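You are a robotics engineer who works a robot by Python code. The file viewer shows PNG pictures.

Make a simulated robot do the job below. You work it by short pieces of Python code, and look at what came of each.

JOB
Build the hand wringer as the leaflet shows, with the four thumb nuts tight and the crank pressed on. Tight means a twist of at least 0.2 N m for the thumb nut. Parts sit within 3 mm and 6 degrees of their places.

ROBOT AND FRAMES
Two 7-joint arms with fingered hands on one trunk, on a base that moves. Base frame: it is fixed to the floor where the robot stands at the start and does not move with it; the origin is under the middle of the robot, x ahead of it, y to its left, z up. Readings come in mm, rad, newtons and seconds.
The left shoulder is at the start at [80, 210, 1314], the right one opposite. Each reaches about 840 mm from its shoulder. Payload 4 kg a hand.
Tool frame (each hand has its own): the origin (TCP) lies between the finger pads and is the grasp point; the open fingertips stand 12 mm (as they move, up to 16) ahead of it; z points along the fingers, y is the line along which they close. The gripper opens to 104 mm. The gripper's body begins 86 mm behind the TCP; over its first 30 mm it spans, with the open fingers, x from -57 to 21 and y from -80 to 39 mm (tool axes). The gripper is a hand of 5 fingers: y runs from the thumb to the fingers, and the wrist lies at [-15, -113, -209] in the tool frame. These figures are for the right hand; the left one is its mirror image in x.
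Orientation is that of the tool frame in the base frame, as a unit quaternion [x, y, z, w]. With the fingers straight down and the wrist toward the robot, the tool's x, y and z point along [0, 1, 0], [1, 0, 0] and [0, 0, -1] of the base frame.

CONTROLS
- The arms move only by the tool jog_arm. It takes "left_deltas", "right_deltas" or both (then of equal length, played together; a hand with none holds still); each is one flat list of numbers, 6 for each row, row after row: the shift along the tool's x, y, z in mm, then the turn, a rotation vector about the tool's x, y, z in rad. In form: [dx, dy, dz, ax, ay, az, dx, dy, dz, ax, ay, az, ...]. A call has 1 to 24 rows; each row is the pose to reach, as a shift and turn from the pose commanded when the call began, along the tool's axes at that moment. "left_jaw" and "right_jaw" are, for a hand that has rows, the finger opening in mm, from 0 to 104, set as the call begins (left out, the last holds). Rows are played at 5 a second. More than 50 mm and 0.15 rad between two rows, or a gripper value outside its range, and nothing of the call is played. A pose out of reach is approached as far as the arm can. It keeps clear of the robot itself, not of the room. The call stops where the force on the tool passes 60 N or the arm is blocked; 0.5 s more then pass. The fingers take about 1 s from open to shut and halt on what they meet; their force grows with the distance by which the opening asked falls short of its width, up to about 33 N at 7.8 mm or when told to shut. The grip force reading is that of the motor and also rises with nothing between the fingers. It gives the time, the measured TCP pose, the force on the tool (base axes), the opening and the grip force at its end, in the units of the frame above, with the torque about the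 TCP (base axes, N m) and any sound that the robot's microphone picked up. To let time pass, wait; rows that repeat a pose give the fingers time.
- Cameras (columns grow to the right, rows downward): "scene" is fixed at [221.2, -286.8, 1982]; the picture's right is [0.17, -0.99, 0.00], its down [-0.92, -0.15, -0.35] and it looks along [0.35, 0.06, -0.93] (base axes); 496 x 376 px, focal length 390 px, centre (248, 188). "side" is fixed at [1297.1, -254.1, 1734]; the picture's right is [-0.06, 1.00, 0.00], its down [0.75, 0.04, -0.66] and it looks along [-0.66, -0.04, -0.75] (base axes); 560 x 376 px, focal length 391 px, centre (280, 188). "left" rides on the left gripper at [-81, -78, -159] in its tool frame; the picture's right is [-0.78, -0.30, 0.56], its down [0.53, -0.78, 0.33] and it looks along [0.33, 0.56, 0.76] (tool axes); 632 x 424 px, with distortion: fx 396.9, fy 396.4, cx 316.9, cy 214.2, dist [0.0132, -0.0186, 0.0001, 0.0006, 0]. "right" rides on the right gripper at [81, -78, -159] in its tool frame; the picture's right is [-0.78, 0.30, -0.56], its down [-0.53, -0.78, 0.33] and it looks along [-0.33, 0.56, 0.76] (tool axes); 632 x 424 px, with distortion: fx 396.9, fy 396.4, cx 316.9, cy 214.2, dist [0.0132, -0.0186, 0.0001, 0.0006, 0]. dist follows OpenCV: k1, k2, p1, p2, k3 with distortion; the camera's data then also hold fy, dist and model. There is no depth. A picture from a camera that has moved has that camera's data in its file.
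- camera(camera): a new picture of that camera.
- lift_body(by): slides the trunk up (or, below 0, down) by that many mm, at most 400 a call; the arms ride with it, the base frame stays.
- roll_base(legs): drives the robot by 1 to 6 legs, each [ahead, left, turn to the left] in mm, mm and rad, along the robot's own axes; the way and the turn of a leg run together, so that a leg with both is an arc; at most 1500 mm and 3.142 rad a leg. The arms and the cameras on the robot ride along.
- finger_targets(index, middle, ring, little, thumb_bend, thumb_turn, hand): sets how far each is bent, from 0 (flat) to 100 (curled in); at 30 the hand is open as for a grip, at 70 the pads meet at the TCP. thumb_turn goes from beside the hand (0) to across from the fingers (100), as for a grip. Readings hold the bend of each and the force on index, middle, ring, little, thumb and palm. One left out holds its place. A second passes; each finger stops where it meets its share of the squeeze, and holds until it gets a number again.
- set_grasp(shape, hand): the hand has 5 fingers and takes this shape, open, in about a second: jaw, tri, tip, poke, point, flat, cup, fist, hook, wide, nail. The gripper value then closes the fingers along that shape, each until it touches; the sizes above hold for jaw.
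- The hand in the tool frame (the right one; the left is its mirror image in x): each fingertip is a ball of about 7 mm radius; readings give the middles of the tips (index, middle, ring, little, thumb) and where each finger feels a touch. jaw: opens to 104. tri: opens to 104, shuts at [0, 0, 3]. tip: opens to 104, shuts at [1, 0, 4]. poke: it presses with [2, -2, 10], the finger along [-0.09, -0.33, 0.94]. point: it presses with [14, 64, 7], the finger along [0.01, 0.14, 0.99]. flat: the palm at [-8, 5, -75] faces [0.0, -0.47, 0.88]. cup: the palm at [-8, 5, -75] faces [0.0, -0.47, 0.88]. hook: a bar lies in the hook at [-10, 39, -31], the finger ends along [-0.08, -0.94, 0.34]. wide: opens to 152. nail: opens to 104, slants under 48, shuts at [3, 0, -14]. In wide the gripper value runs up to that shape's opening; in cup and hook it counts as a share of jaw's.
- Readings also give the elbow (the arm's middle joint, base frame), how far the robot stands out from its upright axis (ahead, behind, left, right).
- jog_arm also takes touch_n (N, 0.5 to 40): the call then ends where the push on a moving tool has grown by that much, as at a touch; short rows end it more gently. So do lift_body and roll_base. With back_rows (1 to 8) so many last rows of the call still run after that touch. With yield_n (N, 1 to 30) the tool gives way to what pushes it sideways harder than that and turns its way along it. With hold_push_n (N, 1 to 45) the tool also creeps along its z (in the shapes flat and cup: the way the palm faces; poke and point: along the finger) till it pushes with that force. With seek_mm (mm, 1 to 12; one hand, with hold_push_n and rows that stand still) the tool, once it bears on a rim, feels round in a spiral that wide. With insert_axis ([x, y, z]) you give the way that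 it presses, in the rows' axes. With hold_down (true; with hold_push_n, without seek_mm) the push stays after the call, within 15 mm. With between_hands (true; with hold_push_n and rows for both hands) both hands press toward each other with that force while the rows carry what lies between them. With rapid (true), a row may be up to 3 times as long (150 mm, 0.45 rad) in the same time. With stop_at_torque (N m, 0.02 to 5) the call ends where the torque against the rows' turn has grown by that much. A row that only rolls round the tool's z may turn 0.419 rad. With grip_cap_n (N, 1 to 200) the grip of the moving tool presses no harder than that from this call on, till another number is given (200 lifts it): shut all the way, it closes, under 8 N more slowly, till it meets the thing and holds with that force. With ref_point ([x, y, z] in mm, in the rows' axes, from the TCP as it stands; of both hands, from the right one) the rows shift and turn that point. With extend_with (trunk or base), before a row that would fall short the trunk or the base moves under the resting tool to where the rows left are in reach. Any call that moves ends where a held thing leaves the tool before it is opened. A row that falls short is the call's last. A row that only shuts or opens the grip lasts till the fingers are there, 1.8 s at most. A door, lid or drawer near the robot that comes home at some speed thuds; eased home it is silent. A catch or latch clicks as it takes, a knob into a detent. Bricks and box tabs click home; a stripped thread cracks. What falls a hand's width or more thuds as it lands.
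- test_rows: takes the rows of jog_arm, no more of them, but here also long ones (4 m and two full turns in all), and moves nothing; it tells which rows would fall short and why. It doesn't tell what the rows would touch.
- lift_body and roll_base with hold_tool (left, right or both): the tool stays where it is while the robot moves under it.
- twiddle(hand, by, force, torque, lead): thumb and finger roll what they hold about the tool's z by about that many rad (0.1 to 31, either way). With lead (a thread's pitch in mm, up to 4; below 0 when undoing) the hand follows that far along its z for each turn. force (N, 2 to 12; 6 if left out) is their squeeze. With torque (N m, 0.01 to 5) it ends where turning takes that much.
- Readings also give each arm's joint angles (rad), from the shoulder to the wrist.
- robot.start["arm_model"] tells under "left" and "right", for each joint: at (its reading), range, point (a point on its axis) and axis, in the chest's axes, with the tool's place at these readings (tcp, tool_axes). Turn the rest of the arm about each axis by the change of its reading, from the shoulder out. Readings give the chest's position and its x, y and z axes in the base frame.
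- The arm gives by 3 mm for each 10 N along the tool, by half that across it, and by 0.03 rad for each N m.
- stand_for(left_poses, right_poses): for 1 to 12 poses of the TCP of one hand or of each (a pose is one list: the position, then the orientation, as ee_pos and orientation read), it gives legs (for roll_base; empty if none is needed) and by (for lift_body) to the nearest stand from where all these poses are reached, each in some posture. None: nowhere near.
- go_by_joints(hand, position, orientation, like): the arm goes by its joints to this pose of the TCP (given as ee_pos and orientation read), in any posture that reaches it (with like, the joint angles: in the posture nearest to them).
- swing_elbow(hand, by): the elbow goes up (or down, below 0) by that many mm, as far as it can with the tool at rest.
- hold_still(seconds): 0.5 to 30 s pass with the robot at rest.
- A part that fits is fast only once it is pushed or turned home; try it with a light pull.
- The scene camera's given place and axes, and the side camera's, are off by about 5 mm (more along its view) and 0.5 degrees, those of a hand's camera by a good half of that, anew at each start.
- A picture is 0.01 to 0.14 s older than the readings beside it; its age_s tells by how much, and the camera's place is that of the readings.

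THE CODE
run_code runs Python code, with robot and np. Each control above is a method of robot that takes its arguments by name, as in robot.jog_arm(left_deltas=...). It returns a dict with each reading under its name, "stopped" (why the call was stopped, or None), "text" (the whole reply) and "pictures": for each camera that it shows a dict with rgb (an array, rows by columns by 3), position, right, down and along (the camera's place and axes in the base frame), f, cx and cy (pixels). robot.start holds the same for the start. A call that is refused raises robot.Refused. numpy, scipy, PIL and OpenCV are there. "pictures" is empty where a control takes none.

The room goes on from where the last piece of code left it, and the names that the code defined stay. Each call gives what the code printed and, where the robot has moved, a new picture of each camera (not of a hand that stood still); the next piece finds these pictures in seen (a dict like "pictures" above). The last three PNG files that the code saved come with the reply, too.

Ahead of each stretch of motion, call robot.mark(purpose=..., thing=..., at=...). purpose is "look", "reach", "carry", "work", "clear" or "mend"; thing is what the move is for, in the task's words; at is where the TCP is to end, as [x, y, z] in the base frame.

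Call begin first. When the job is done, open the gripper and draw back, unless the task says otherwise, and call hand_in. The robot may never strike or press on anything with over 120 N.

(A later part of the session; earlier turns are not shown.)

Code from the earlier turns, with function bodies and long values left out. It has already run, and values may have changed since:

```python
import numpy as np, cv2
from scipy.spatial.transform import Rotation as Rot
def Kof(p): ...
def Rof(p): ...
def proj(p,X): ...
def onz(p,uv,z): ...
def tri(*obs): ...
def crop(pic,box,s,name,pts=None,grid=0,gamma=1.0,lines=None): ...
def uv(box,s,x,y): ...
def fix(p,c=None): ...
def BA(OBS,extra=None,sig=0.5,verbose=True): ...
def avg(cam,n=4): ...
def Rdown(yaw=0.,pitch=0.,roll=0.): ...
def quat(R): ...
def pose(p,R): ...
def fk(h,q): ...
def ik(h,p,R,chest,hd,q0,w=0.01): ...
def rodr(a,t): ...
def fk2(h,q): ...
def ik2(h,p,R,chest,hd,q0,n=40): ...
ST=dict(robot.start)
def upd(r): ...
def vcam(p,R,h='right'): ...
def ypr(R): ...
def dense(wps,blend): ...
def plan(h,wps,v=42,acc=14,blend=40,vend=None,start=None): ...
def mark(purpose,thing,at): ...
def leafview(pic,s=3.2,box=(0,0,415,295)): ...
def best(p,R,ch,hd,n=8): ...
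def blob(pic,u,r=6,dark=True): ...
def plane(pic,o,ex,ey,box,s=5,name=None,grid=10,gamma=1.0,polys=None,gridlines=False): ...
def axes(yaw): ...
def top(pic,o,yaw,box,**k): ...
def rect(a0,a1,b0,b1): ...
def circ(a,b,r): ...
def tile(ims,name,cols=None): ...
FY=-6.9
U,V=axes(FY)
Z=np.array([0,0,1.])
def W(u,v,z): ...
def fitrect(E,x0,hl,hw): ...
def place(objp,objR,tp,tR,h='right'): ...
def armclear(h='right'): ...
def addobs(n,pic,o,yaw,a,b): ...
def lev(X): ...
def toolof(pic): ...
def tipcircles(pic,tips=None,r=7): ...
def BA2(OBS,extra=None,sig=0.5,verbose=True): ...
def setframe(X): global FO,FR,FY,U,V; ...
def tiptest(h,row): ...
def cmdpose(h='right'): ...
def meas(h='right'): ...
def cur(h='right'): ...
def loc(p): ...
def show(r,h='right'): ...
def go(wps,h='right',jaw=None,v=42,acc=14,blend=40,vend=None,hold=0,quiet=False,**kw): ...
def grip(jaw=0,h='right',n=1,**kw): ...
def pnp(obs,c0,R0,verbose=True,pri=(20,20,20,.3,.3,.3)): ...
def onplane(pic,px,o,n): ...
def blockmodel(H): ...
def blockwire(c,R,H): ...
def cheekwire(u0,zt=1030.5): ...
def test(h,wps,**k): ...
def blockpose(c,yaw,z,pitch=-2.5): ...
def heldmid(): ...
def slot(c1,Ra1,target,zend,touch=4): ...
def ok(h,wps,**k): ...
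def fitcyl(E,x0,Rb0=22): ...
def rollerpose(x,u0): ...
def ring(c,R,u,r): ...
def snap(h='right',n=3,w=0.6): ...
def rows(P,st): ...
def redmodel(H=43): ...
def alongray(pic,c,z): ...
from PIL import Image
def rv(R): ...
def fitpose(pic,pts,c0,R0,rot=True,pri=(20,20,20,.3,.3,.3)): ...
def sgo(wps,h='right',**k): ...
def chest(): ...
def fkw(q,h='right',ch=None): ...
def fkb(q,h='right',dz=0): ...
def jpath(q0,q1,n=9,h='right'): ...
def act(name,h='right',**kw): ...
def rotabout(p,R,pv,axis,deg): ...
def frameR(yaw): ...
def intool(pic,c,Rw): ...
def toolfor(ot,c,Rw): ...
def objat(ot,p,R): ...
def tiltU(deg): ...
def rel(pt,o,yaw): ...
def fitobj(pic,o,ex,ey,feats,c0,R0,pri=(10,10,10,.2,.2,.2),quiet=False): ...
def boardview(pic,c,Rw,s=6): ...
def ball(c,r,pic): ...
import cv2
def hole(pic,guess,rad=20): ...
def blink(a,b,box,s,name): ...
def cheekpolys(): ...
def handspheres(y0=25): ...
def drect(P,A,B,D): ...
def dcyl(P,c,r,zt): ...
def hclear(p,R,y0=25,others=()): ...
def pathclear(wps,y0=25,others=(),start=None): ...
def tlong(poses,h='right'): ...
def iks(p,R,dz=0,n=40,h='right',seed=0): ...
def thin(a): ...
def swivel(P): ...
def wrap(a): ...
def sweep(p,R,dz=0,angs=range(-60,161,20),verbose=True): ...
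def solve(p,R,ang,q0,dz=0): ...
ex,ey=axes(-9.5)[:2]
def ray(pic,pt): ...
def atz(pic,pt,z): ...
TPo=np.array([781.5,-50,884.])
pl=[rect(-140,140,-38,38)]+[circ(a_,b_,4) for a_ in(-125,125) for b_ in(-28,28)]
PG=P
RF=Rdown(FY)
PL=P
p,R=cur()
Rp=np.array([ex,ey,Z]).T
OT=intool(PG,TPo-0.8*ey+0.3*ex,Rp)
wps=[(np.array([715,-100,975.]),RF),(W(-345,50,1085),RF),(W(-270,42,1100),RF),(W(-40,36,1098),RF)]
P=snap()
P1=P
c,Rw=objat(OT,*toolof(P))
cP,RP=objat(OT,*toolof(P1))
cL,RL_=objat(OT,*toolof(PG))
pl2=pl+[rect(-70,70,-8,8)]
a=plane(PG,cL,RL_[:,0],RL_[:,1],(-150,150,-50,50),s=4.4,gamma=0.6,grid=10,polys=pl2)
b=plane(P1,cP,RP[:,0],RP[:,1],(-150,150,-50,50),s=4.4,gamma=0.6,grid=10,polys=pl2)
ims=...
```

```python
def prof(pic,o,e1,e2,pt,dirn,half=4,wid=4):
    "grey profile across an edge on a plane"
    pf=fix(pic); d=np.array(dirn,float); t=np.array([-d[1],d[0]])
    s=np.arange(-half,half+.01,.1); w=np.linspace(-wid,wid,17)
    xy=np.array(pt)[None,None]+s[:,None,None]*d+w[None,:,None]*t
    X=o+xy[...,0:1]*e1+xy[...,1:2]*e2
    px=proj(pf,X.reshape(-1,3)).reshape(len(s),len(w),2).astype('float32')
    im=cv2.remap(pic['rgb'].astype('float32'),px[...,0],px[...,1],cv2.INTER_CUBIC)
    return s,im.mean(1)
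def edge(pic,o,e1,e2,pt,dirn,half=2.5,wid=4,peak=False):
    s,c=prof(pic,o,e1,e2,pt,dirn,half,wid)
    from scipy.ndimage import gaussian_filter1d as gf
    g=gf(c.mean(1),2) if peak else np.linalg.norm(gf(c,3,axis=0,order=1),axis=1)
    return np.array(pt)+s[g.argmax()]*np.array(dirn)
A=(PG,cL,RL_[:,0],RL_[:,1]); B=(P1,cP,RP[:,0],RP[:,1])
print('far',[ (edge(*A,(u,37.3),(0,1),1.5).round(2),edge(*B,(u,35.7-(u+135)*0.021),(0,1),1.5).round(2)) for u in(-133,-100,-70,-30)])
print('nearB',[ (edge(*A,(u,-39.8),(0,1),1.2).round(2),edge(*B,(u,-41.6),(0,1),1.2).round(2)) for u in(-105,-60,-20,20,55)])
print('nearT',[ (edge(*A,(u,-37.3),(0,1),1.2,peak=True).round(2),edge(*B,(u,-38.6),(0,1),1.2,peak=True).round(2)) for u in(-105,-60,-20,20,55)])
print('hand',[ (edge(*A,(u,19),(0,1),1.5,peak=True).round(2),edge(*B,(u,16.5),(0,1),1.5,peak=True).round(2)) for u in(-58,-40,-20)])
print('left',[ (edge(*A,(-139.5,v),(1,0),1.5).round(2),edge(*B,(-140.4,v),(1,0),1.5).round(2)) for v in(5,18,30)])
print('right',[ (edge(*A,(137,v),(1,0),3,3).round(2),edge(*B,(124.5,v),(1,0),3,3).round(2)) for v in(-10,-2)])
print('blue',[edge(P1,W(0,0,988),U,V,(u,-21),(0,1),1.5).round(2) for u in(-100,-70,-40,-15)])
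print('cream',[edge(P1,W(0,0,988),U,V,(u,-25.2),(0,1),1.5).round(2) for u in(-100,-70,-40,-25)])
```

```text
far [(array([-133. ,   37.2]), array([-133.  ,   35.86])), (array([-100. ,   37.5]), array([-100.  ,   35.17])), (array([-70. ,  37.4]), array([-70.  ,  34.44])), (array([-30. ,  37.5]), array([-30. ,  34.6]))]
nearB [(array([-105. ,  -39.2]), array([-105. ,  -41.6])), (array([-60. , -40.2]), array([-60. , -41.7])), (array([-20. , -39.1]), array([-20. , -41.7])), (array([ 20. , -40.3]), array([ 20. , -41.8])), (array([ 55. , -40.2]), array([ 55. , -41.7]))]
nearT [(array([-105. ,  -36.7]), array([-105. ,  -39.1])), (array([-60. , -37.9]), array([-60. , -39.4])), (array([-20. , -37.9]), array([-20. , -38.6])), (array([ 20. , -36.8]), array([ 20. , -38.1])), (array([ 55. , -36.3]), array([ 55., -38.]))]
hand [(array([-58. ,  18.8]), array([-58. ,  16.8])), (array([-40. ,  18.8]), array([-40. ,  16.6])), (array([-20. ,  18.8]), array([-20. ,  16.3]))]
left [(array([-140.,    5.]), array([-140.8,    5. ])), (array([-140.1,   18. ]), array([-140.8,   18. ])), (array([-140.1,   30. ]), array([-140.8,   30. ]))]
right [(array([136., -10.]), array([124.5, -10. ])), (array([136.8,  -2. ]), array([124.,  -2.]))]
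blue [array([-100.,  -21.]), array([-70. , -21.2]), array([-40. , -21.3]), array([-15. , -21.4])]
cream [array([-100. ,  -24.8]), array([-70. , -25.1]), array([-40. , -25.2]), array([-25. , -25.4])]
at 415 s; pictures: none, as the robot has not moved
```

```python
fA=[(-133,37.2,None,37.5,0),(-100,37.5,None,37.5,0),(-70,37.4,None,37.5,0),(-30,37.5,None,37.5,0),(-105,-37.3,None,-37.5,0),(20,-37.2,None,-37.5,0),(-105,-39.6,None,-37.5,-8),(55,-39.8,None,-37.5,-8),
    (-140,5,-140,None,0),(-140.1,30,-140,None,0),(136.6,-6,140,None,0),(-125,27.8,-125,28,0),(-58,18.8,None,7.1,20),(-20,18.8,None,7.1,20)]
fB=[(-133,35.8,None,37.5,0),(-100,35.1,None,37.5,0),(-70,34.5,None,37.5,0),(-30,33.7,None,37.5,0),(-105,-39.0,None,-37.5,0),(20,-38.7,None,-37.5,0),(-105,-41.6,None,-37.5,-8),(55,-41.7,None,-37.5,-8),
    (-140.8,5,-140,None,0),(-140.8,30,-140,None,0),(124.3,-6,140,None,0),(-125.6,26.3,-125,28,0),(-58,16.8,None,7.1,20),(-20,16.3,None,7.1,20)]
cA,RA=fitobj(PG,cL,RL_[:,0],RL_[:,1],fA,cL,RL_,pri=(3,3,3,.03,.03,.03))
cB,RB=fitobj(P1,cP,RP[:,0],RP[:,1],fB,cP,RP,pri=(10,10,10,.05,.1,.1))
print('A',RL_.T@(cA-cL),np.degrees(Rot.from_matrix(RL_.T@RA).as_rotvec()))
print('B',RP.T@(cB-cP),np.degrees(Rot.from_matrix(RP.T@RB).as_rotvec()))
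print(loc(cB),np.degrees(Rot.from_matrix(np.array([U,V,Z])@RB).as_rotvec()))
for h_ in((-125,28),(-125,-28),(125,28),(125,-28)): print(loc(cB+RB@np.array([*h_,-8.])))
sd=avg('side',3)
crop(sd,(130,110,280,180),8,'a.png',gamma=0.7,lines=None)
```

```text
res [-0.3  0.1  0.1  0.4  0.2  0.2 -0.2 -0.5  0.1  0.  -0.1  0.  -0.2  0.1  0.2]
res [-0.2 -0.   0.1  0.4  0.2  0.4 -0.3 -0.6  0.   0.2 -0.1 -0.1 -0.1 -0.1  0.2]
A [ 0.08  0.37 -1.17] [-0.2   0.63  0.2 ]
B [ 0.29 -0.82 -4.67] [-2.1   3.46  0.94]
[ -38.65   34.91 1081.13] [-2.14  3.44  1.06]
[-164.43   60.41 1079.67]
[-163.33    4.46 1081.72]
[  85.08   64.76 1064.57]
[  86.18    8.81 1066.63]
at 415 s; pictures: a.png
```

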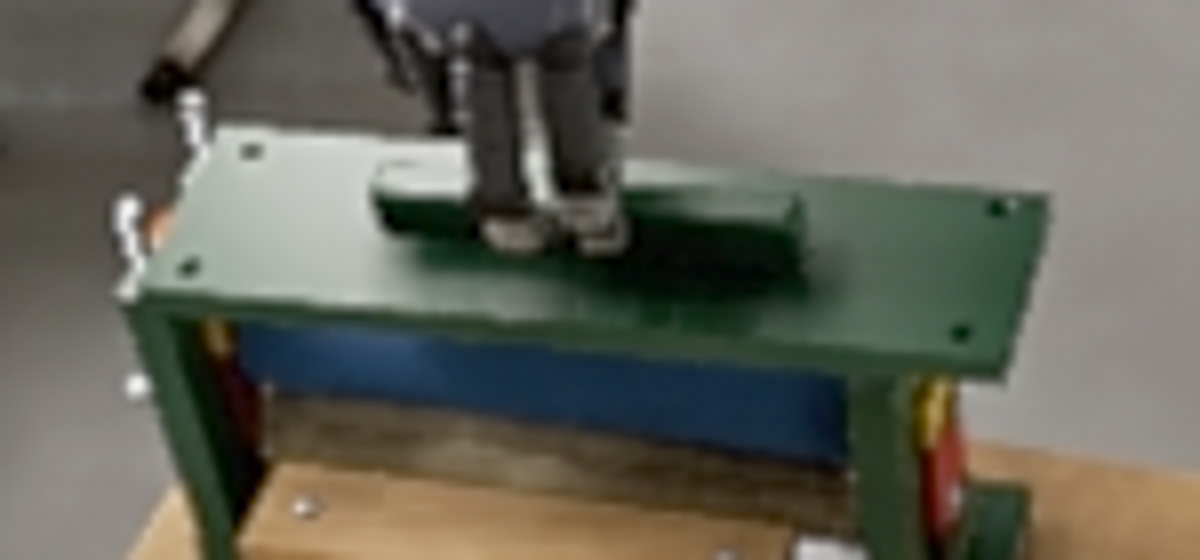

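```python
FRM=np.array([U,V,Z]).T
bias=RL_.T@RA
Rb=RB@bias.T
rvv=np.degrees(Rot.from_matrix(FRM.T@Rb).as_rotvec()); print(rvv)
Rb=FRM@Rot.from_rotvec(np.radians([rvv[0],rvv[1],0.98])).as_matrix()
lm=cB+RB@np.array([-125,0,0.])
cb=lm+Rb@np.array([125,0,0.]); print(loc(cb))
OT=intool(P1,cb,Rb)
p,R=cur(); pp,Rpp=toolof(P1)
Rt=FRM@Rot.from_rotvec([0,0,np.radians(-0.15)]).as_matrix()
ct=W(-0.5,-0.5,1060.5+8+7)
tp_,TR_=toolfor(OT,ct,Rt)
tp_=tp_+(p-pp); TR_=TR_@Rpp.T@R
print(loc(tp_),ypr(TR_))
mid=p+(tp_-p)*np.array([0.75,0.35,0])+[0,0,1]
wps=[(mid,TR_,15),(tp_,TR_)]
r=sgo(wps,v=14,acc=5,jaw=0,grip_cap_n=30)
P=snap(n=2); P2=P
c2,R2=objat(OT,*toolof(P)); print(loc(c2),np.degrees(Rot.from_matrix(FRM.T@R2).as_rotvec()))
blink(P1,P,(0,40,480,424),2.2,'c.png')
plane(P,c2,R2[:,0],R2[:,1],(-150,150,-60,50),s=4.4,gamma=0.6,grid=10,polys=pl2,name='a.png')
```

```text
[-1.94  2.81  0.87]
[ -38.57   34.77 1082.5 ]
[  -2.73    0.21 1090.93] [-7.8 -2.  -2.8]
t 417.1 | cmd [ 523.33 -518.04 1090.93] loc [  -2.73    0.21 1090.93] ypr [-7.8 -2.  -2.8] read-cmd [0.77 1.84 0.47] [ 0.1   0.22 -0.01] 
    F [0.0, -0.5, -6.8] T [0.03, 0.05, 0.02] w 12.3 ff [14.8, 12.3, 0.1, 0.0, 27.1, 0.0] elbow [296.6, -281.7, 1130.9]
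    pic-cmd [-1.2   1.55  2.21] [0.13 0.16 0.11]
[  -1.45   -0.78 1075.85] [-0.12 -0.   -0.2 ]
at 417 s; pictures: scene, right, side, c.png, a.png
```

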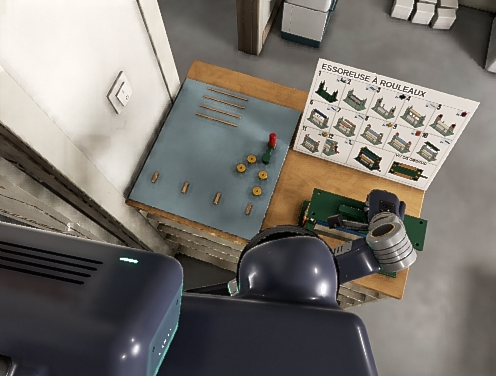

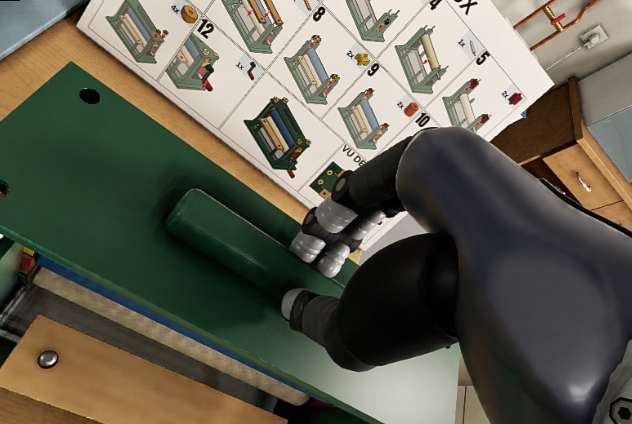

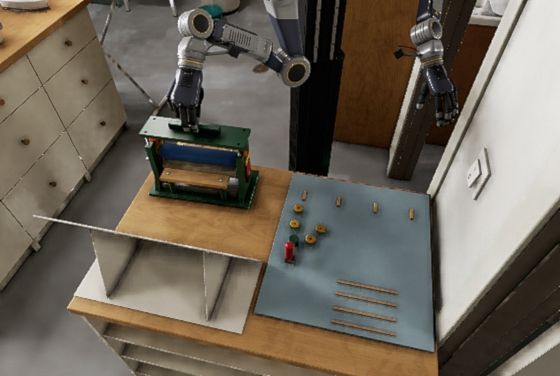

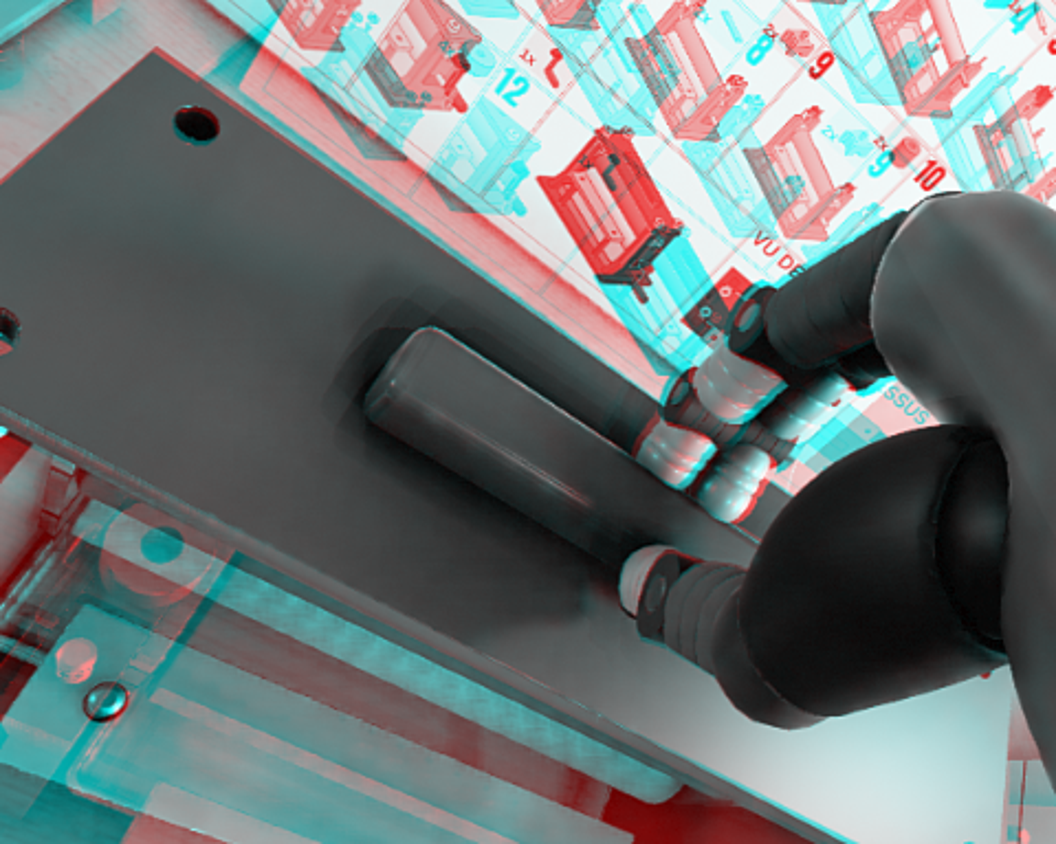

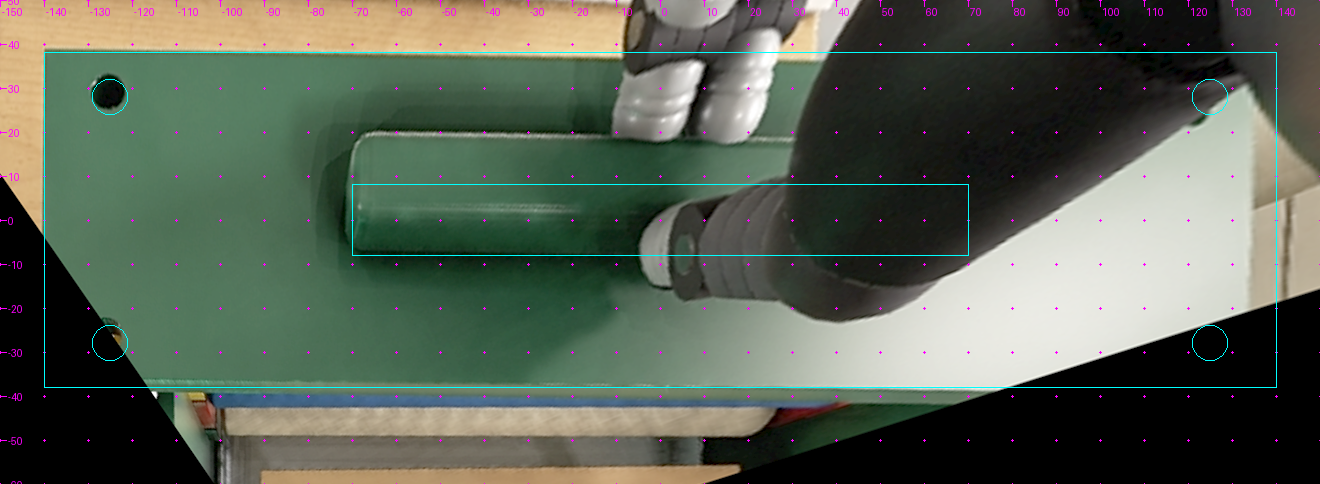

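```python
B=(P2,c2,R2[:,0],R2[:,1])
far=[edge(*B,(u,38.7-(u+135)*0.014),(0,1),1.2) for u in(-133,-100,-70,-30)]
nb=[edge(*B,(u,-38.9-(u+105)*0.014),(0,1),1.2) for u in(-90,-60,-20,20,55)]
hd=[edge(*B,(u,19.6),(0,1),1.5,peak=True) for u in(-58,-40,-20)]
lf=[edge(*B,(-140.5,v),(1,0),1.5) for v in(5,30)]
rt=[edge(*B,(134.3,v),(1,0),2,3) for v in(-10,0,10,20)]
for n_,x in (('far',far),('nb',nb),('hd',hd),('lf',lf),('rt',rt)): print(n_,np.array(x).round(2).tolist())
fB=[(a_,b_,None,37.5,0) for a_,b_ in far]+[(a_,b_,None,-37.5,-9.5) for a_,b_ in nb]+[(a_,b_,None,7.1,20) for a_,b_ in hd]+[(a_,b_,-140,None,0) for a_,b_ in lf]+[(a_,b_,140,None,0) for a_,b_ in rt]+[(-125.4,29.1,-125,28,0)]
cB,RB=fitobj(P2,c2,R2[:,0],R2[:,1],fB,c2,R2,pri=(10,10,10,.05,.1,.1))
print(loc(cB),np.degrees(Rot.from_matrix(FRM.T@RB).as_rotvec()))
for h_ in((-125,28),(-125,-28),(125,28),(125,-28)): print(loc(cB+RB@np.array([*h_,-8.])))
print('blue',[edge(P2,W(0,0,988),U,V,(u,-21.5),(0,1),2).round(2) for u in(-100,-50,0,50,80)])
print('cream',[edge(P2,W(0,0,942.5),U,V,(u,-22),(0,1),2.5).round(2) for u in(-100,-50,0,50,80)])
top(P2,W(0,0,958),FY,(-150,130,-90,-10),s=4.6,gamma=0.6,grid=10,name='c.png',polys=[rect(-93,93,-77.7,-37.7)])
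a=top(P2,W(-125,0,1060.5),FY,(-15,25,-55,-15),s=12,gamma=0.6,grid=5,polys=[circ(0,-28,3)])
b=top(P2,W(-125,0,1030.5),FY,(-15,25,-55,-15),s=12,gamma=0.6,grid=5,polys=cheekpolys()+[circ(0,-28,3)])
tile([a,b],'a.png')
```

```text
far [[-133.0, 38.87], [-100.0, 38.41], [-70.0, 37.89], [-30.0, 37.33]]
nb [[-90.0, -39.41], [-60.0, -39.83], [-20.0, -40.39], [20.0, -40.95], [55.0, -41.54]]
hd [[-58.0, 19.6], [-40.0, 19.3], [-20.0, 19.0]]
lf [[-140.6, 5.0], [-140.3, 30.0]]
rt [[133.5, -10.0], [133.9, 0.0], [134.2, 10.0], [134.2, 20.0]]
res [-0.2  0.   0.1  0.4  0.  -0.  -0.1 -0.1 -0.3  0.1  0.1  0.2  0.   0.2 -0.2  0.   0.2 -0.  -0.1 -0.3]
[  -1.91   -0.82 1074.06] [ 0.23  1.   -0.67]
[-126.7    28.66 1068.35]
[-127.35  -27.33 1068.13]
[ 123.25   25.76 1064.  ]
[ 122.59  -30.24 1063.78]
blue [array([-100. ,  -21.3]), array([-50. , -21.4]), array([  0. , -21.4]), array([ 50. , -21.6]), array([ 80. , -21.6])]
cream [array([-100. ,  -21.2]), array([-50. , -21.4]), array([  0. , -21.6]), array([ 50. , -21.9]), array([ 80. , -22.1])]
at 417 s; pictures: c.png, a.png
```

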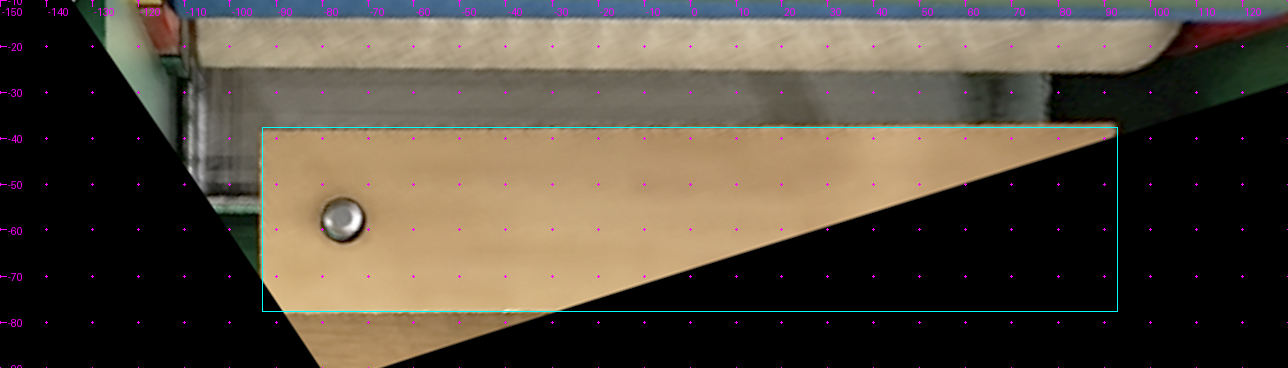

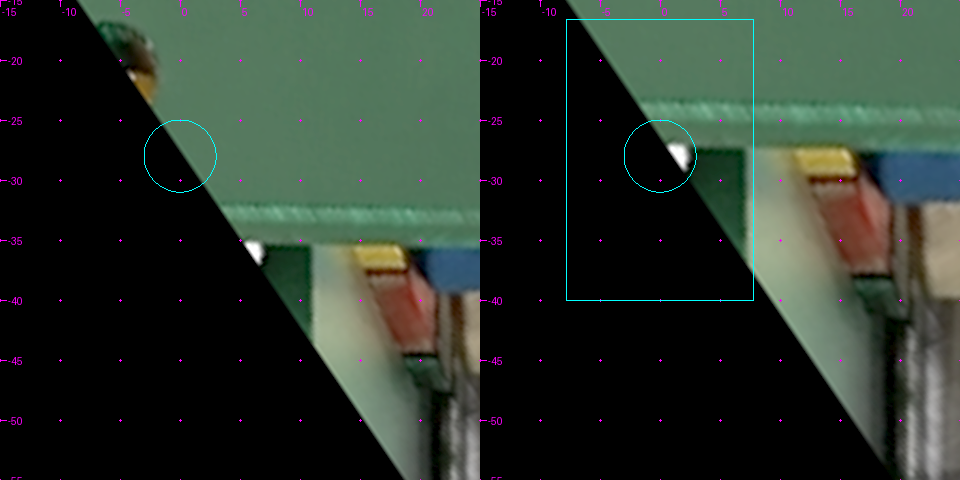

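```python
p,R=cur()
dR=Rot.from_rotvec(np.radians(0.55*Z-0.4*V-0.3*U)).as_matrix()
piv=p-17*Z
p1=piv+dR@(p-piv)+1.5*U+0.5*V-0.5*Z
p2=p1-36*Z
r=sgo([(p1,dR@R,1),(p2,dR@R)],v=5,acc=3,touch_n=4.5)
P=snap(n=2); P3=P
blink(P2,P,(0,40,480,424),2.2,'c.png')
print(cur()[0]-p1)
```

```text
t 418.2 | cmd [ 523.92 -519.29 1091.04] loc [  -1.56    0.95 1091.04] ypr [-7.3 -1.7 -3.2] read-cmd [-0.32  0.89  1.16] [ 0.08 -0.01 -0.  ] 
    F [0.1, -0.5, -7.7] T [0.05, 0.01, 0.01] w 12.8 ff [14.9, 12.9, 0.0, 0.0, 27.5, 0.1] elbow [294.1, -282.0, 1128.7]
   > stopped in row 3 (right hand): the force on the tool changed by as much as was asked; the commanded pose now lies on the row's line, as far along as the tool got
    pic-cmd [-0.8   0.06  0.65] [ 0.24 -0.1   0.11]
[0.17 0.19 0.61]
at 418 s; pictures: scene, side, c.png
```

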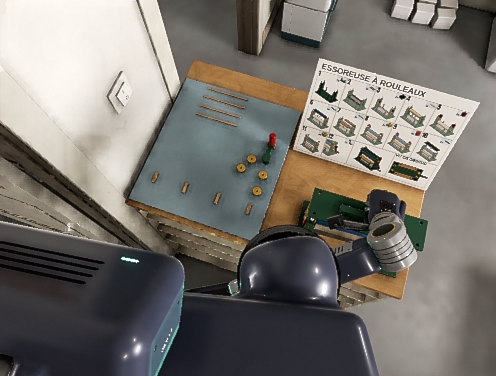

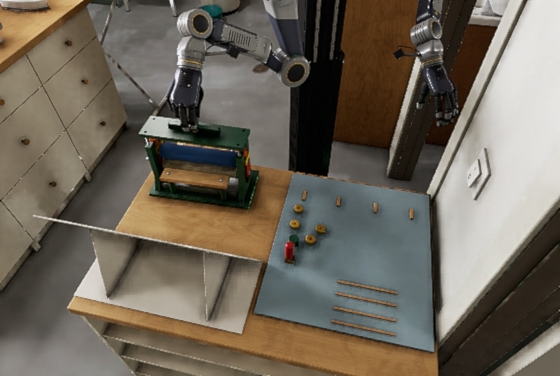

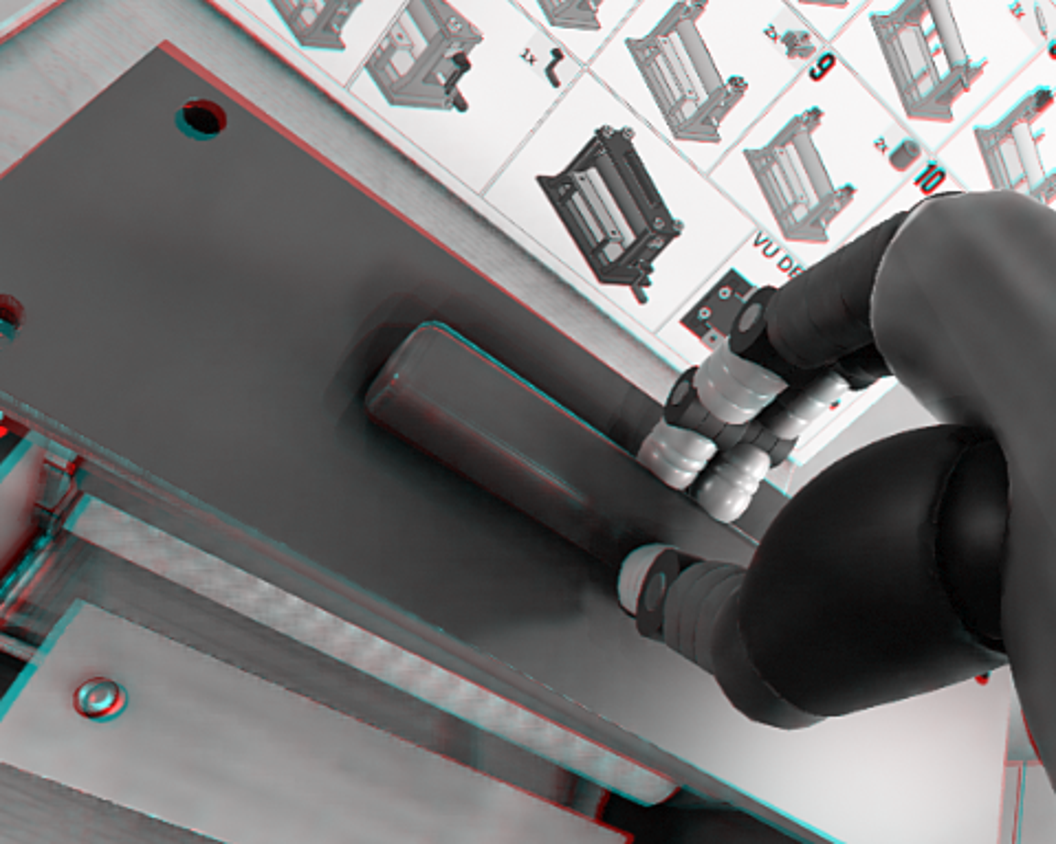

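```python
OT=intool(P2,cB,RB)
c3,R3=objat(OT,*toolof(P3))
plane(P3,c3,R3[:,0],R3[:,1],(-150,150,-60,50),s=4.4,gamma=0.6,grid=10,polys=pl2,name='a.png')
tile([plane(P3,c3,R3[:,0],R3[:,1],bx,s=11,gamma=0.6,grid=5,polys=pl2) for bx in ((-145,-115,15,45),(-135,-105,-45,-15),(-80,-50,-5,25),(115,145,-5,25))],'b.png')
sd=avg('side',3)
crop(sd,(130,105,280,175),8,'c.png',gamma=0.7,lines=None)
print(r['text'])
```

```text
clock: 418.2
left_ee_pos: [311.9, 152.4, 989.3]
left_orientation: [0.57, 0.817, 0.071, 0.052]
left_ft_force: [-0.2, 0.6, 0.1]
left_wrist_torque: [0.0, 0.01, 0.06]
left_grip_width: 103.7
left_gripper_force: 0.1
left_shape: jaw
left_bend: [30.0, 30.0, 30.0, 30.0, 30.0, 97.0]
left_finger forces: [0.1, 0.1, 0.1, 0.0, 0.1, 0.0]
left_fingertips: [[-5.3, 57.6, 3.1], [11.5, 60.0, 4.4], [27.4, 60.3, 1.0], [42.5, 56.8, -19.0], [0.5, -59.0, 1.6]]
left_joint angles: [-0.73, -1.059, 0.209, 2.129, -0.665, -0.501, 1.189]
left_elbow: [-103.7, 168.3, 1295.1]
right_ee_pos: [523.6, -518.4, 1092.2]
right_orientation: [0.75, 0.661, -0.011, 0.029]
right_ft_force: [0.1, -0.5, -7.7]
right_wrist_torque: [0.05, 0.01, 0.01]
right_grip_width: 12.8
right_gripper_force: 29.6
right_shape: tri
right_bend: [64.0, 65.0, 100.0, 100.0, 66.0, 100.0]
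right_finger forces: [14.9, 12.9, 0.0, 0.0, 27.5, 0.1]
right_fingertips: [[7.0, 15.0, 4.3], [-7.1, 14.8, 3.0], [-25.4, -3.9, -64.7], [-36.3, -5.8, -70.5], [-0.3, -12.4, 2.3]]
right_touch: [[6.9, 11.0, 4.0], [-7.2, 11.1, 3.2], -, -, [0.5, -6.1, 1.9]]
right_joint angles: [-0.777, 0.079, 2.204, 2.147, 0.45, -1.634, -0.846]
right_elbow: [294.1, -282.0, 1128.7]
right joints allow a turn about the tool's z of: [4.538, -2.618]
trunk travel left (down, up): [-803.0, 37.0]
robot x, y, heading: [145.2, -148.5, 0.354]
stands out: [331.0, 270.0, 460.0, 535.0]
chest position: [147.7, -151.4, 1428.0]
chest axes: [[0.9388, 0.3445, -0.0008], [-0.3445, 0.9388, 0.0008], [0.0011, -0.0005, 1.0]]
stopped in row 3 (right hand): the force on the tool changed by as much as was asked; the commanded pose now lies on the row's line, as far along as the tool got
at 418 s; pictures: a.png, b.png, c.png
```

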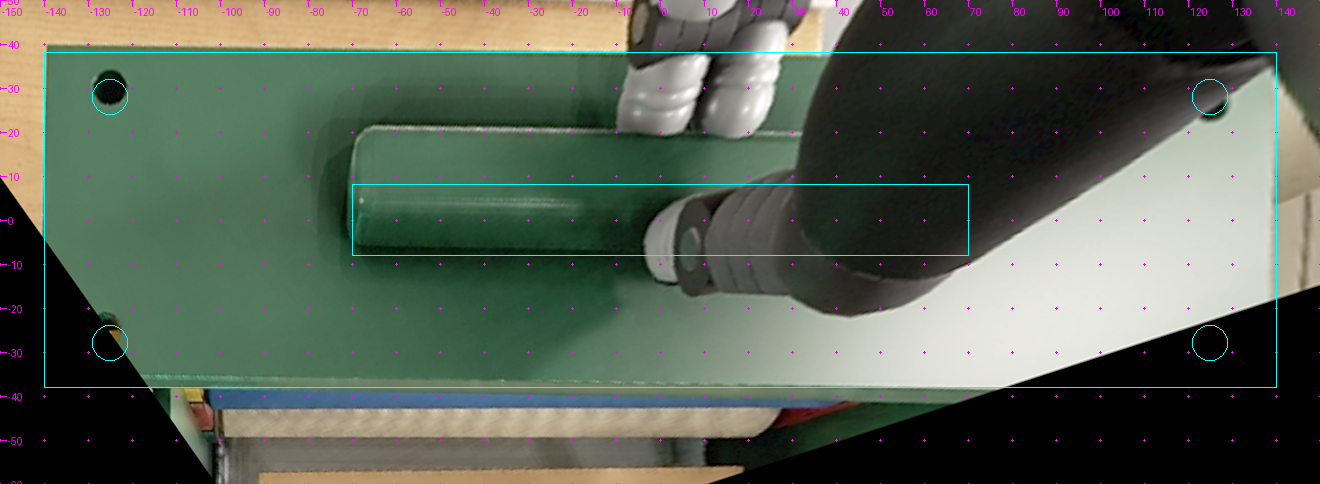

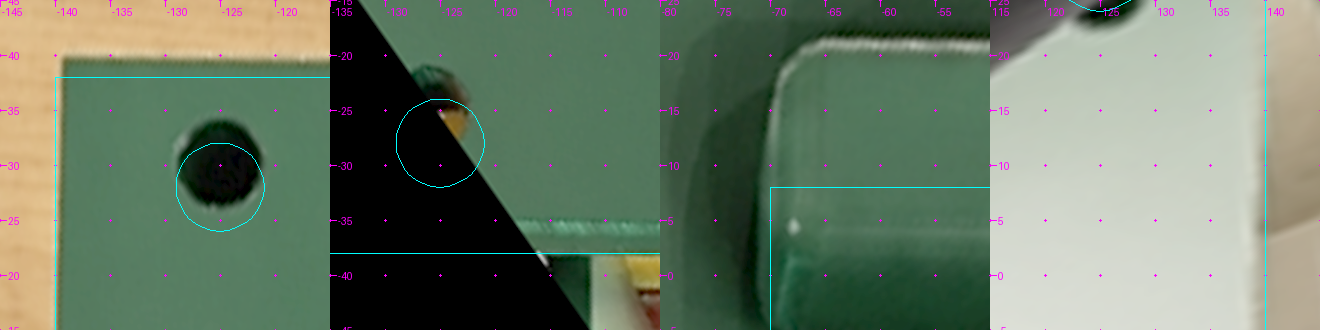

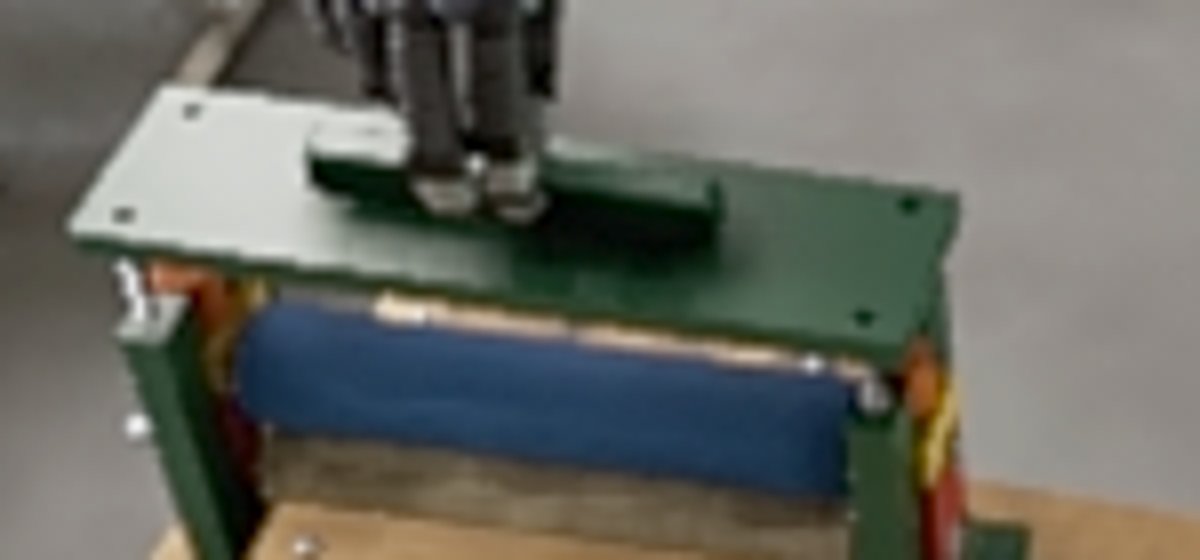

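```python
def platefit(pic,c_,R_,hole=None,show=True):
    B=(pic,c_,R_[:,0],R_[:,1])
    far=[edge(*B,(u,38),(0,1),3.2) for u in(-133,-100,-70,-30)]
    sl=np.polyfit([x[0] for x in far],[x[1] for x in far],1)
    nb=[edge(*B,(u,np.polyval(sl,u)-77.7),(0,1),1.2) for u in(-90,-60,-20,20,55)]
    hd=[edge(*B,(u,np.polyval(sl,u)-18.0),(0,1),1.5,peak=True) for u in(-58,-40,-20)]
    lf=[edge(*B,(-140,v),(1,0),2) for v in(5,30)]
    rt=[edge(*B,(139,v),(1,0),4,3) for v in(-10,0,10,20)]
    if show:
        for n_,x in (('far',far),('nb',nb),('hd',hd),('lf',lf),('rt',rt)): print(n_,np.array(x).round(2).tolist())
    f=[(a_,b_,None,37.5,0) for a_,b_ in far]+[(a_,b_,None,-37.5,-9.5) for a_,b_ in nb]+[(a_,b_,None,7.1,20) for a_,b_ in hd]+[(a_,b_,-140,None,0) for a_,b_ in lf]+[(a_,b_,140,None,0) for a_,b_ in rt]
    if hole: f+=[(*hole,-125,28,0)]
    c,R=fitobj(pic,c_,R_[:,0],R_[:,1],f,c_,R_,pri=(10,10,10,.05,.1,.1))
    print(loc(c),np.degrees(Rot.from_matrix(FRM.T@R).as_rotvec()))
    print([loc(c+R@np.array([*h_,-9.5])).round(1).tolist() for h_ in((-125,28),(-125,-28),(125,28),(125,-28))])
    return c,R
cB3,RB3=platefit(P3,c3,R3,(-125.0,30.2))
print('blue',[edge(P3,W(0,0,988),U,V,(u,-21.5),(0,1),2).round(2) for u in(-100,-50,0,50,80)])
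print('cream',[edge(P3,W(0,0,942.5),U,V,(u,-22),(0,1),2.5).round(2) for u in(-100,-50,0,50,80)])
print('cheek',edge(P3,W(-125,0,1030.5),U,V,(7.2,-32),(1,0),2,2),edge(P2,W(-125,0,1030.5),U,V,(7.2,-32),(1,0),2,2))
print(loc(toolof(P2)[0]),ypr(toolof(P2)[1]),loc(toolof(P3)[0]),ypr(toolof(P3)[1]))
```

```text
far [[-133.0, 39.8], [-100.0, 39.4], [-70.0, 39.0], [-30.0, 38.4]]
nb [[-90.0, -38.56], [-60.0, -39.17], [-20.0, -39.91], [20.0, -40.45], [55.0, -41.23]]
hd [[-58.0, 20.91], [-40.0, 20.66], [-20.0, 20.39]]
lf [[-140.4, 5.0], [-139.9, 30.0]]
rt [[138.3, -10.0], [138.5, 0.0], [138.9, 10.0], [139.2, 20.0]]
res [-0.3 -0.   0.1  0.3  0.  -0.1 -0.2 -0.  -0.3  0.1  0.2  0.3  0.   0.1 -0.2 -0.2  0.1  0.2 -0.1 -0.2]
[   0.01    0.22 1073.26] [ 0.06  0.98 -0.97]
[[-124.6, 30.3, 1065.9], [-125.6, -25.6, 1065.9], [125.3, 26.1, 1061.6], [124.3, -29.9, 1061.6]]
blue [array([-100. ,  -21.3]), array([-50. , -21.4]), array([  0. , -21.4]), array([ 50. , -21.5]), array([ 80. , -21.6])]
cream [array([-100. ,  -21.3]), array([-50. , -21.6]), array([  0. , -21.8]), array([ 50., -22.]), array([ 80. , -22.1])]
cheek [  7.8 -32. ] [  7. -32.]
[  -3.57   -0.62 1092.25] [-7.8 -1.9 -2.7] [  -1.54    0.46 1091.43] [-7.2 -1.7 -3.1]
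at 418 s; pictures: none, as the robot has not moved
```

```python
OT=intool(P3,cB3,RB3)
p,R=cur()
dR=Rot.from_rotvec(np.radians(0.82*Z)).as_matrix()
piv=p-17*Z+1.5*U
p1=piv+dR@(p-piv)+0.1*U-0.6*V
r=sgo([(p1,dR@R)],v=5,acc=3)
P=snap(n=2); P4=P
c4,R4=objat(OT,*toolof(P))
cB4,RB4=platefit(P4,c4,R4)
print('cream',[edge(P4,W(0,0,942.5),U,V,(u,-22),(0,1),2.5).round(2) for u in(-100,-50,0,50,80)])
print('cheek',edge(P4,W(-125,0,1030.5),U,V,(7.2,-32),(1,0),2,2))
blink(P3,P,(0,40,480,424),2.2,'c.png')
```

```text
t 418.8 | cmd [ 523.3  -519.31 1091.04] loc [  -1.46    0.32 1091.04] ypr [-6.4 -1.7 -3.2] read-cmd [-0.1  -0.09 -0.04] [ 0.24  0.17 -0.09] 
    F [-0.2, -0.4, -7.7] T [0.04, 0.0, 0.01] w 12.8 ff [14.8, 12.5, 0.0, 0.1, 27.3, 0.0] elbow [290.4, -288.2, 1128.1]
    pic-cmd [-0.9   0.01  2.13] [0.32 0.05 0.07]
far [[-133.0, 38.0], [-100.0, 38.0], [-70.0, 38.0], [-30.0, 38.0]]
nb [[-90.0, -39.6], [-60.0, -39.8], [-20.0, -40.1], [20.0, -40.3], [55.0, -40.6]]
hd [[-58.0, 20.1], [-40.0, 20.1], [-20.0, 20.1]]
lf [[-139.9, 5.0], [-139.6, 30.0]]
rt [[139.8, -10.0], [139.9, 0.0], [140.3, 10.0], [140.5, 20.0]]
res [-0.3 -0.1  0.1  0.3 -0.  -0.  -0.1 -0.1 -0.2  0.1  0.2  0.3 -0.   0.1 -0.2 -0.2  0.1  0.2]
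[   0.22   -0.45 1074.09] [ 0.13  0.99 -0.51]
[[-124.7, 28.7, 1066.8], [-125.2, -27.3, 1066.7], [125.3, 26.5, 1062.5], [124.8, -29.5, 1062.4]]
cream [array([-100. ,  -21.5]), array([-50. , -21.8]), array([  0., -22.]), array([ 50. , -22.2]), array([ 80. , -22.4])]
cheek [  7.1 -32. ]
at 419 s; pictures: scene, side, c.png
```

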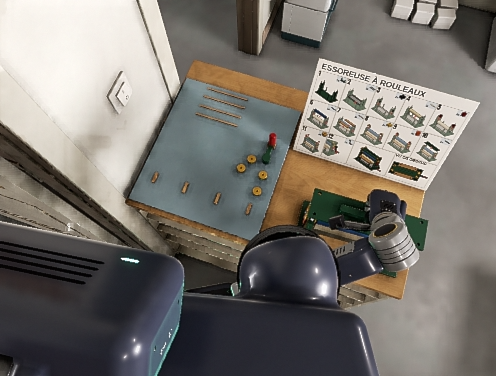

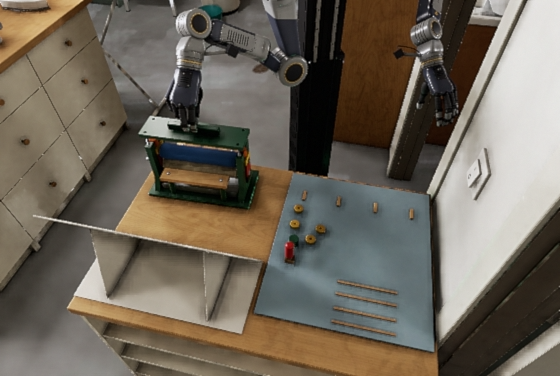

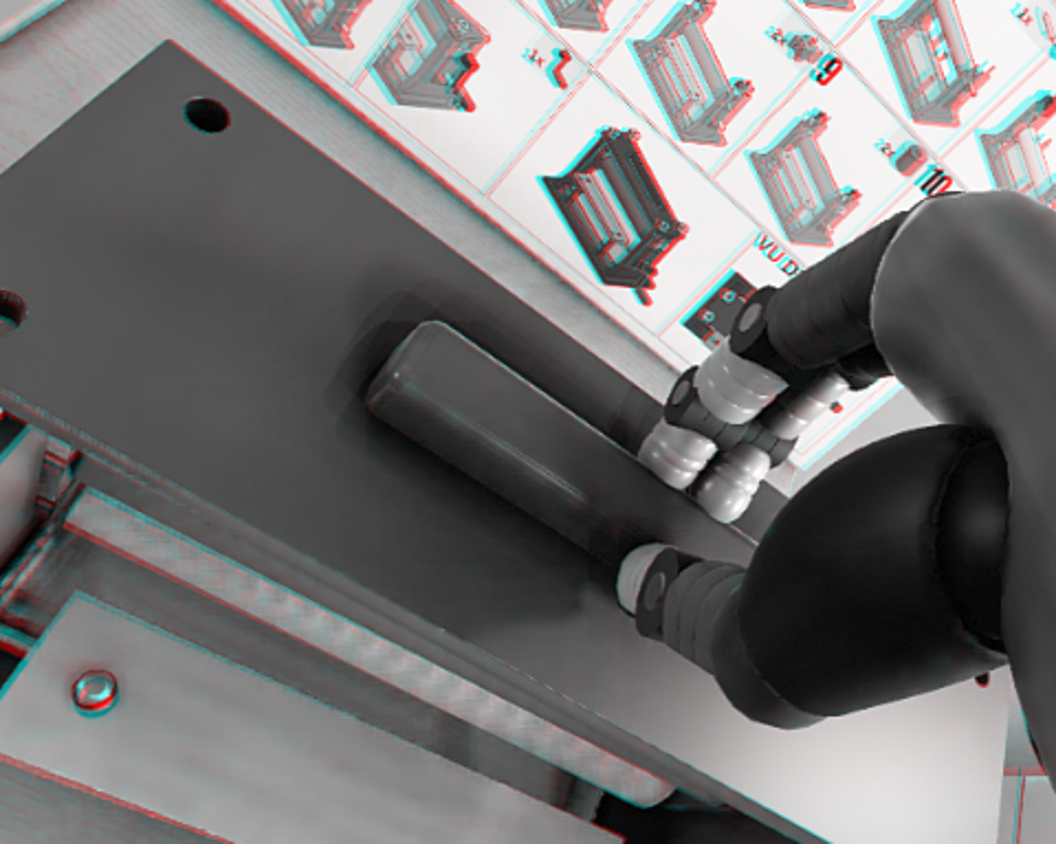

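```python
p,R=cur()
dR=Rot.from_rotvec(np.radians(0.45*Z)).as_matrix()
p1=p-0.7*U-0.1*V-0.7*Z
p2=p1-35*Z
r=sgo([(p1,dR@R,0.5),(p2,dR@R)],v=4.5,acc=2,touch_n=7)
P=snap(n=2); P5=P
blink(P4,P,(0,40,480,424),2.2,'c.png')
print(cur()[0]-p1)
```

```text
t 420.0 | cmd [ 523.16 -518.55 1090.9 ] loc [  -2.2    0.1 1090.9] ypr [-6.  -1.7 -3.2] read-cmd [-0.86  0.85  1.1 ] [-0.16  0.15  0.03] 
    F [-0.5, 0.0, -6.2] T [0.03, -0.01, 0.03] w 13.0 ff [15.0, 11.8, 0.1, 0.1, 26.8, 0.1] elbow [296.0, -283.9, 1128.1]
   > stopped in row 3 (right hand): the force on the tool changed by as much as was asked; the commanded pose now lies on the row's line, as far along as the tool got
    pic-cmd [-0.12  1.18  1.42] [-0.07 -0.04  0.12]
[-0.12  0.06  0.56]
at 420 s; pictures: scene, side, c.png
```

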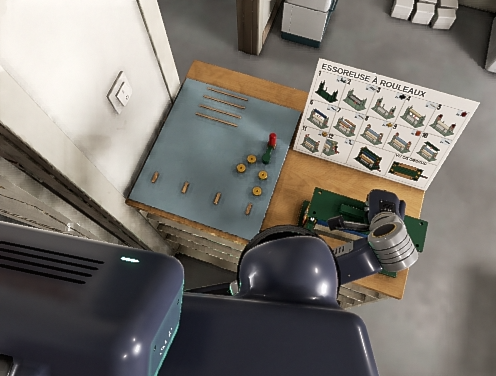

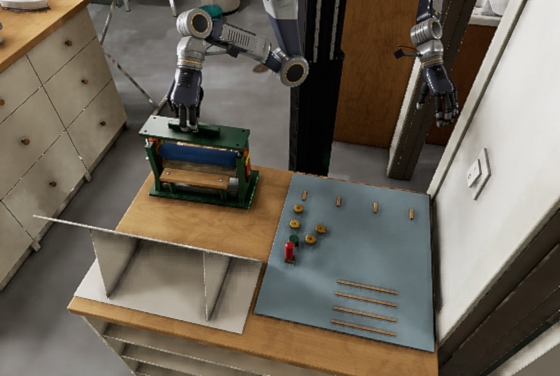

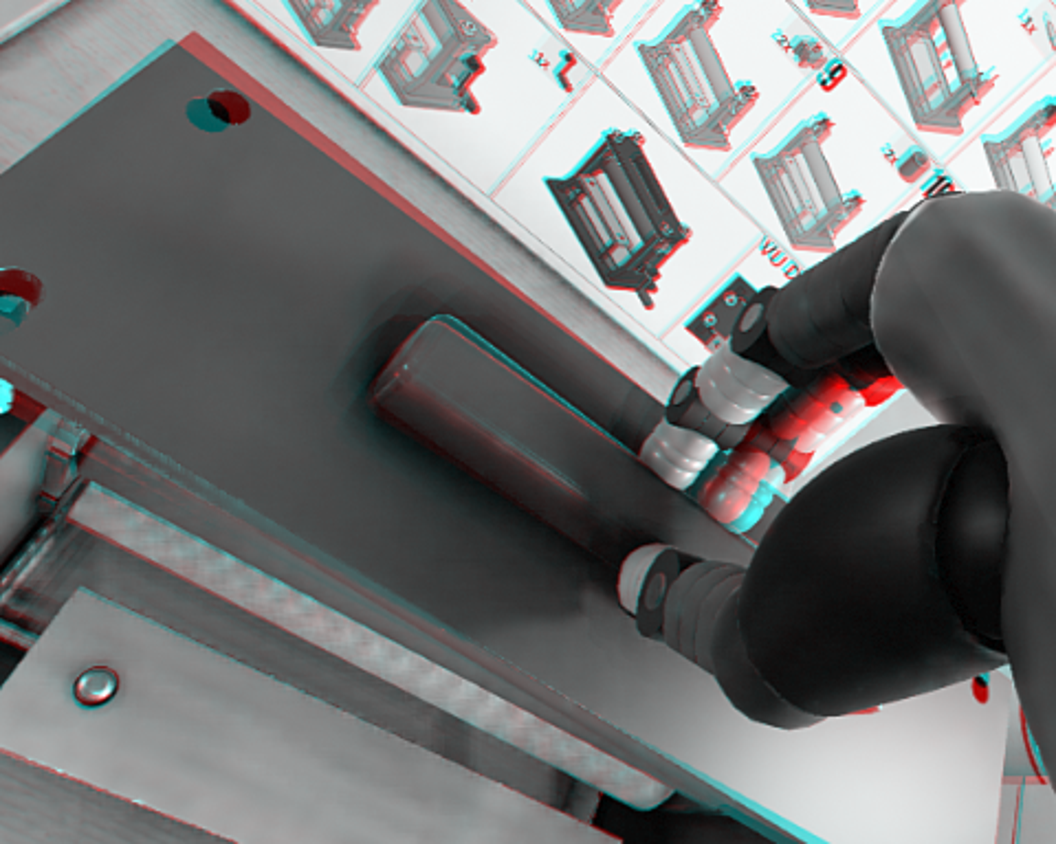

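```python
OT=intool(P4,cB4,RB4)
c5,R5=objat(OT,*toolof(P5))
plane(P5,c5,R5[:,0],R5[:,1],(-150,150,-60,50),s=4.4,gamma=0.6,grid=10,polys=pl2,name='a.png')
a=crop(P5,(0,110,70,220),8,'t1.png',gamma=0.6); b=crop(P4,(0,110,70,220),8,'t2.png',gamma=0.6)
tile([Image.open('t2.png'),Image.open('t1.png')],'b.png')
crop(P5,(260,160,400,340),6,'c.png',gamma=0.6)
print(ST['right_fingertips'],ST['right_touch'],ST['right_bend'])
```

```text
[[7.0, 15.0, 4.3], [-12.1, 14.6, 2.8], [-25.4, -3.9, -64.7], [-36.3, -5.8, -70.5], [0.0, -12.6, 1.4]] [[7.1, 11.4, 3.8], [-10.8, 9.5, 2.4], None, None, [-0.6, -6.8, 1.8]] [64.0, 65.0, 100.0, 100.0, 66.0, 100.0]
at 420 s; pictures: t2.png, b.png, c.png
```

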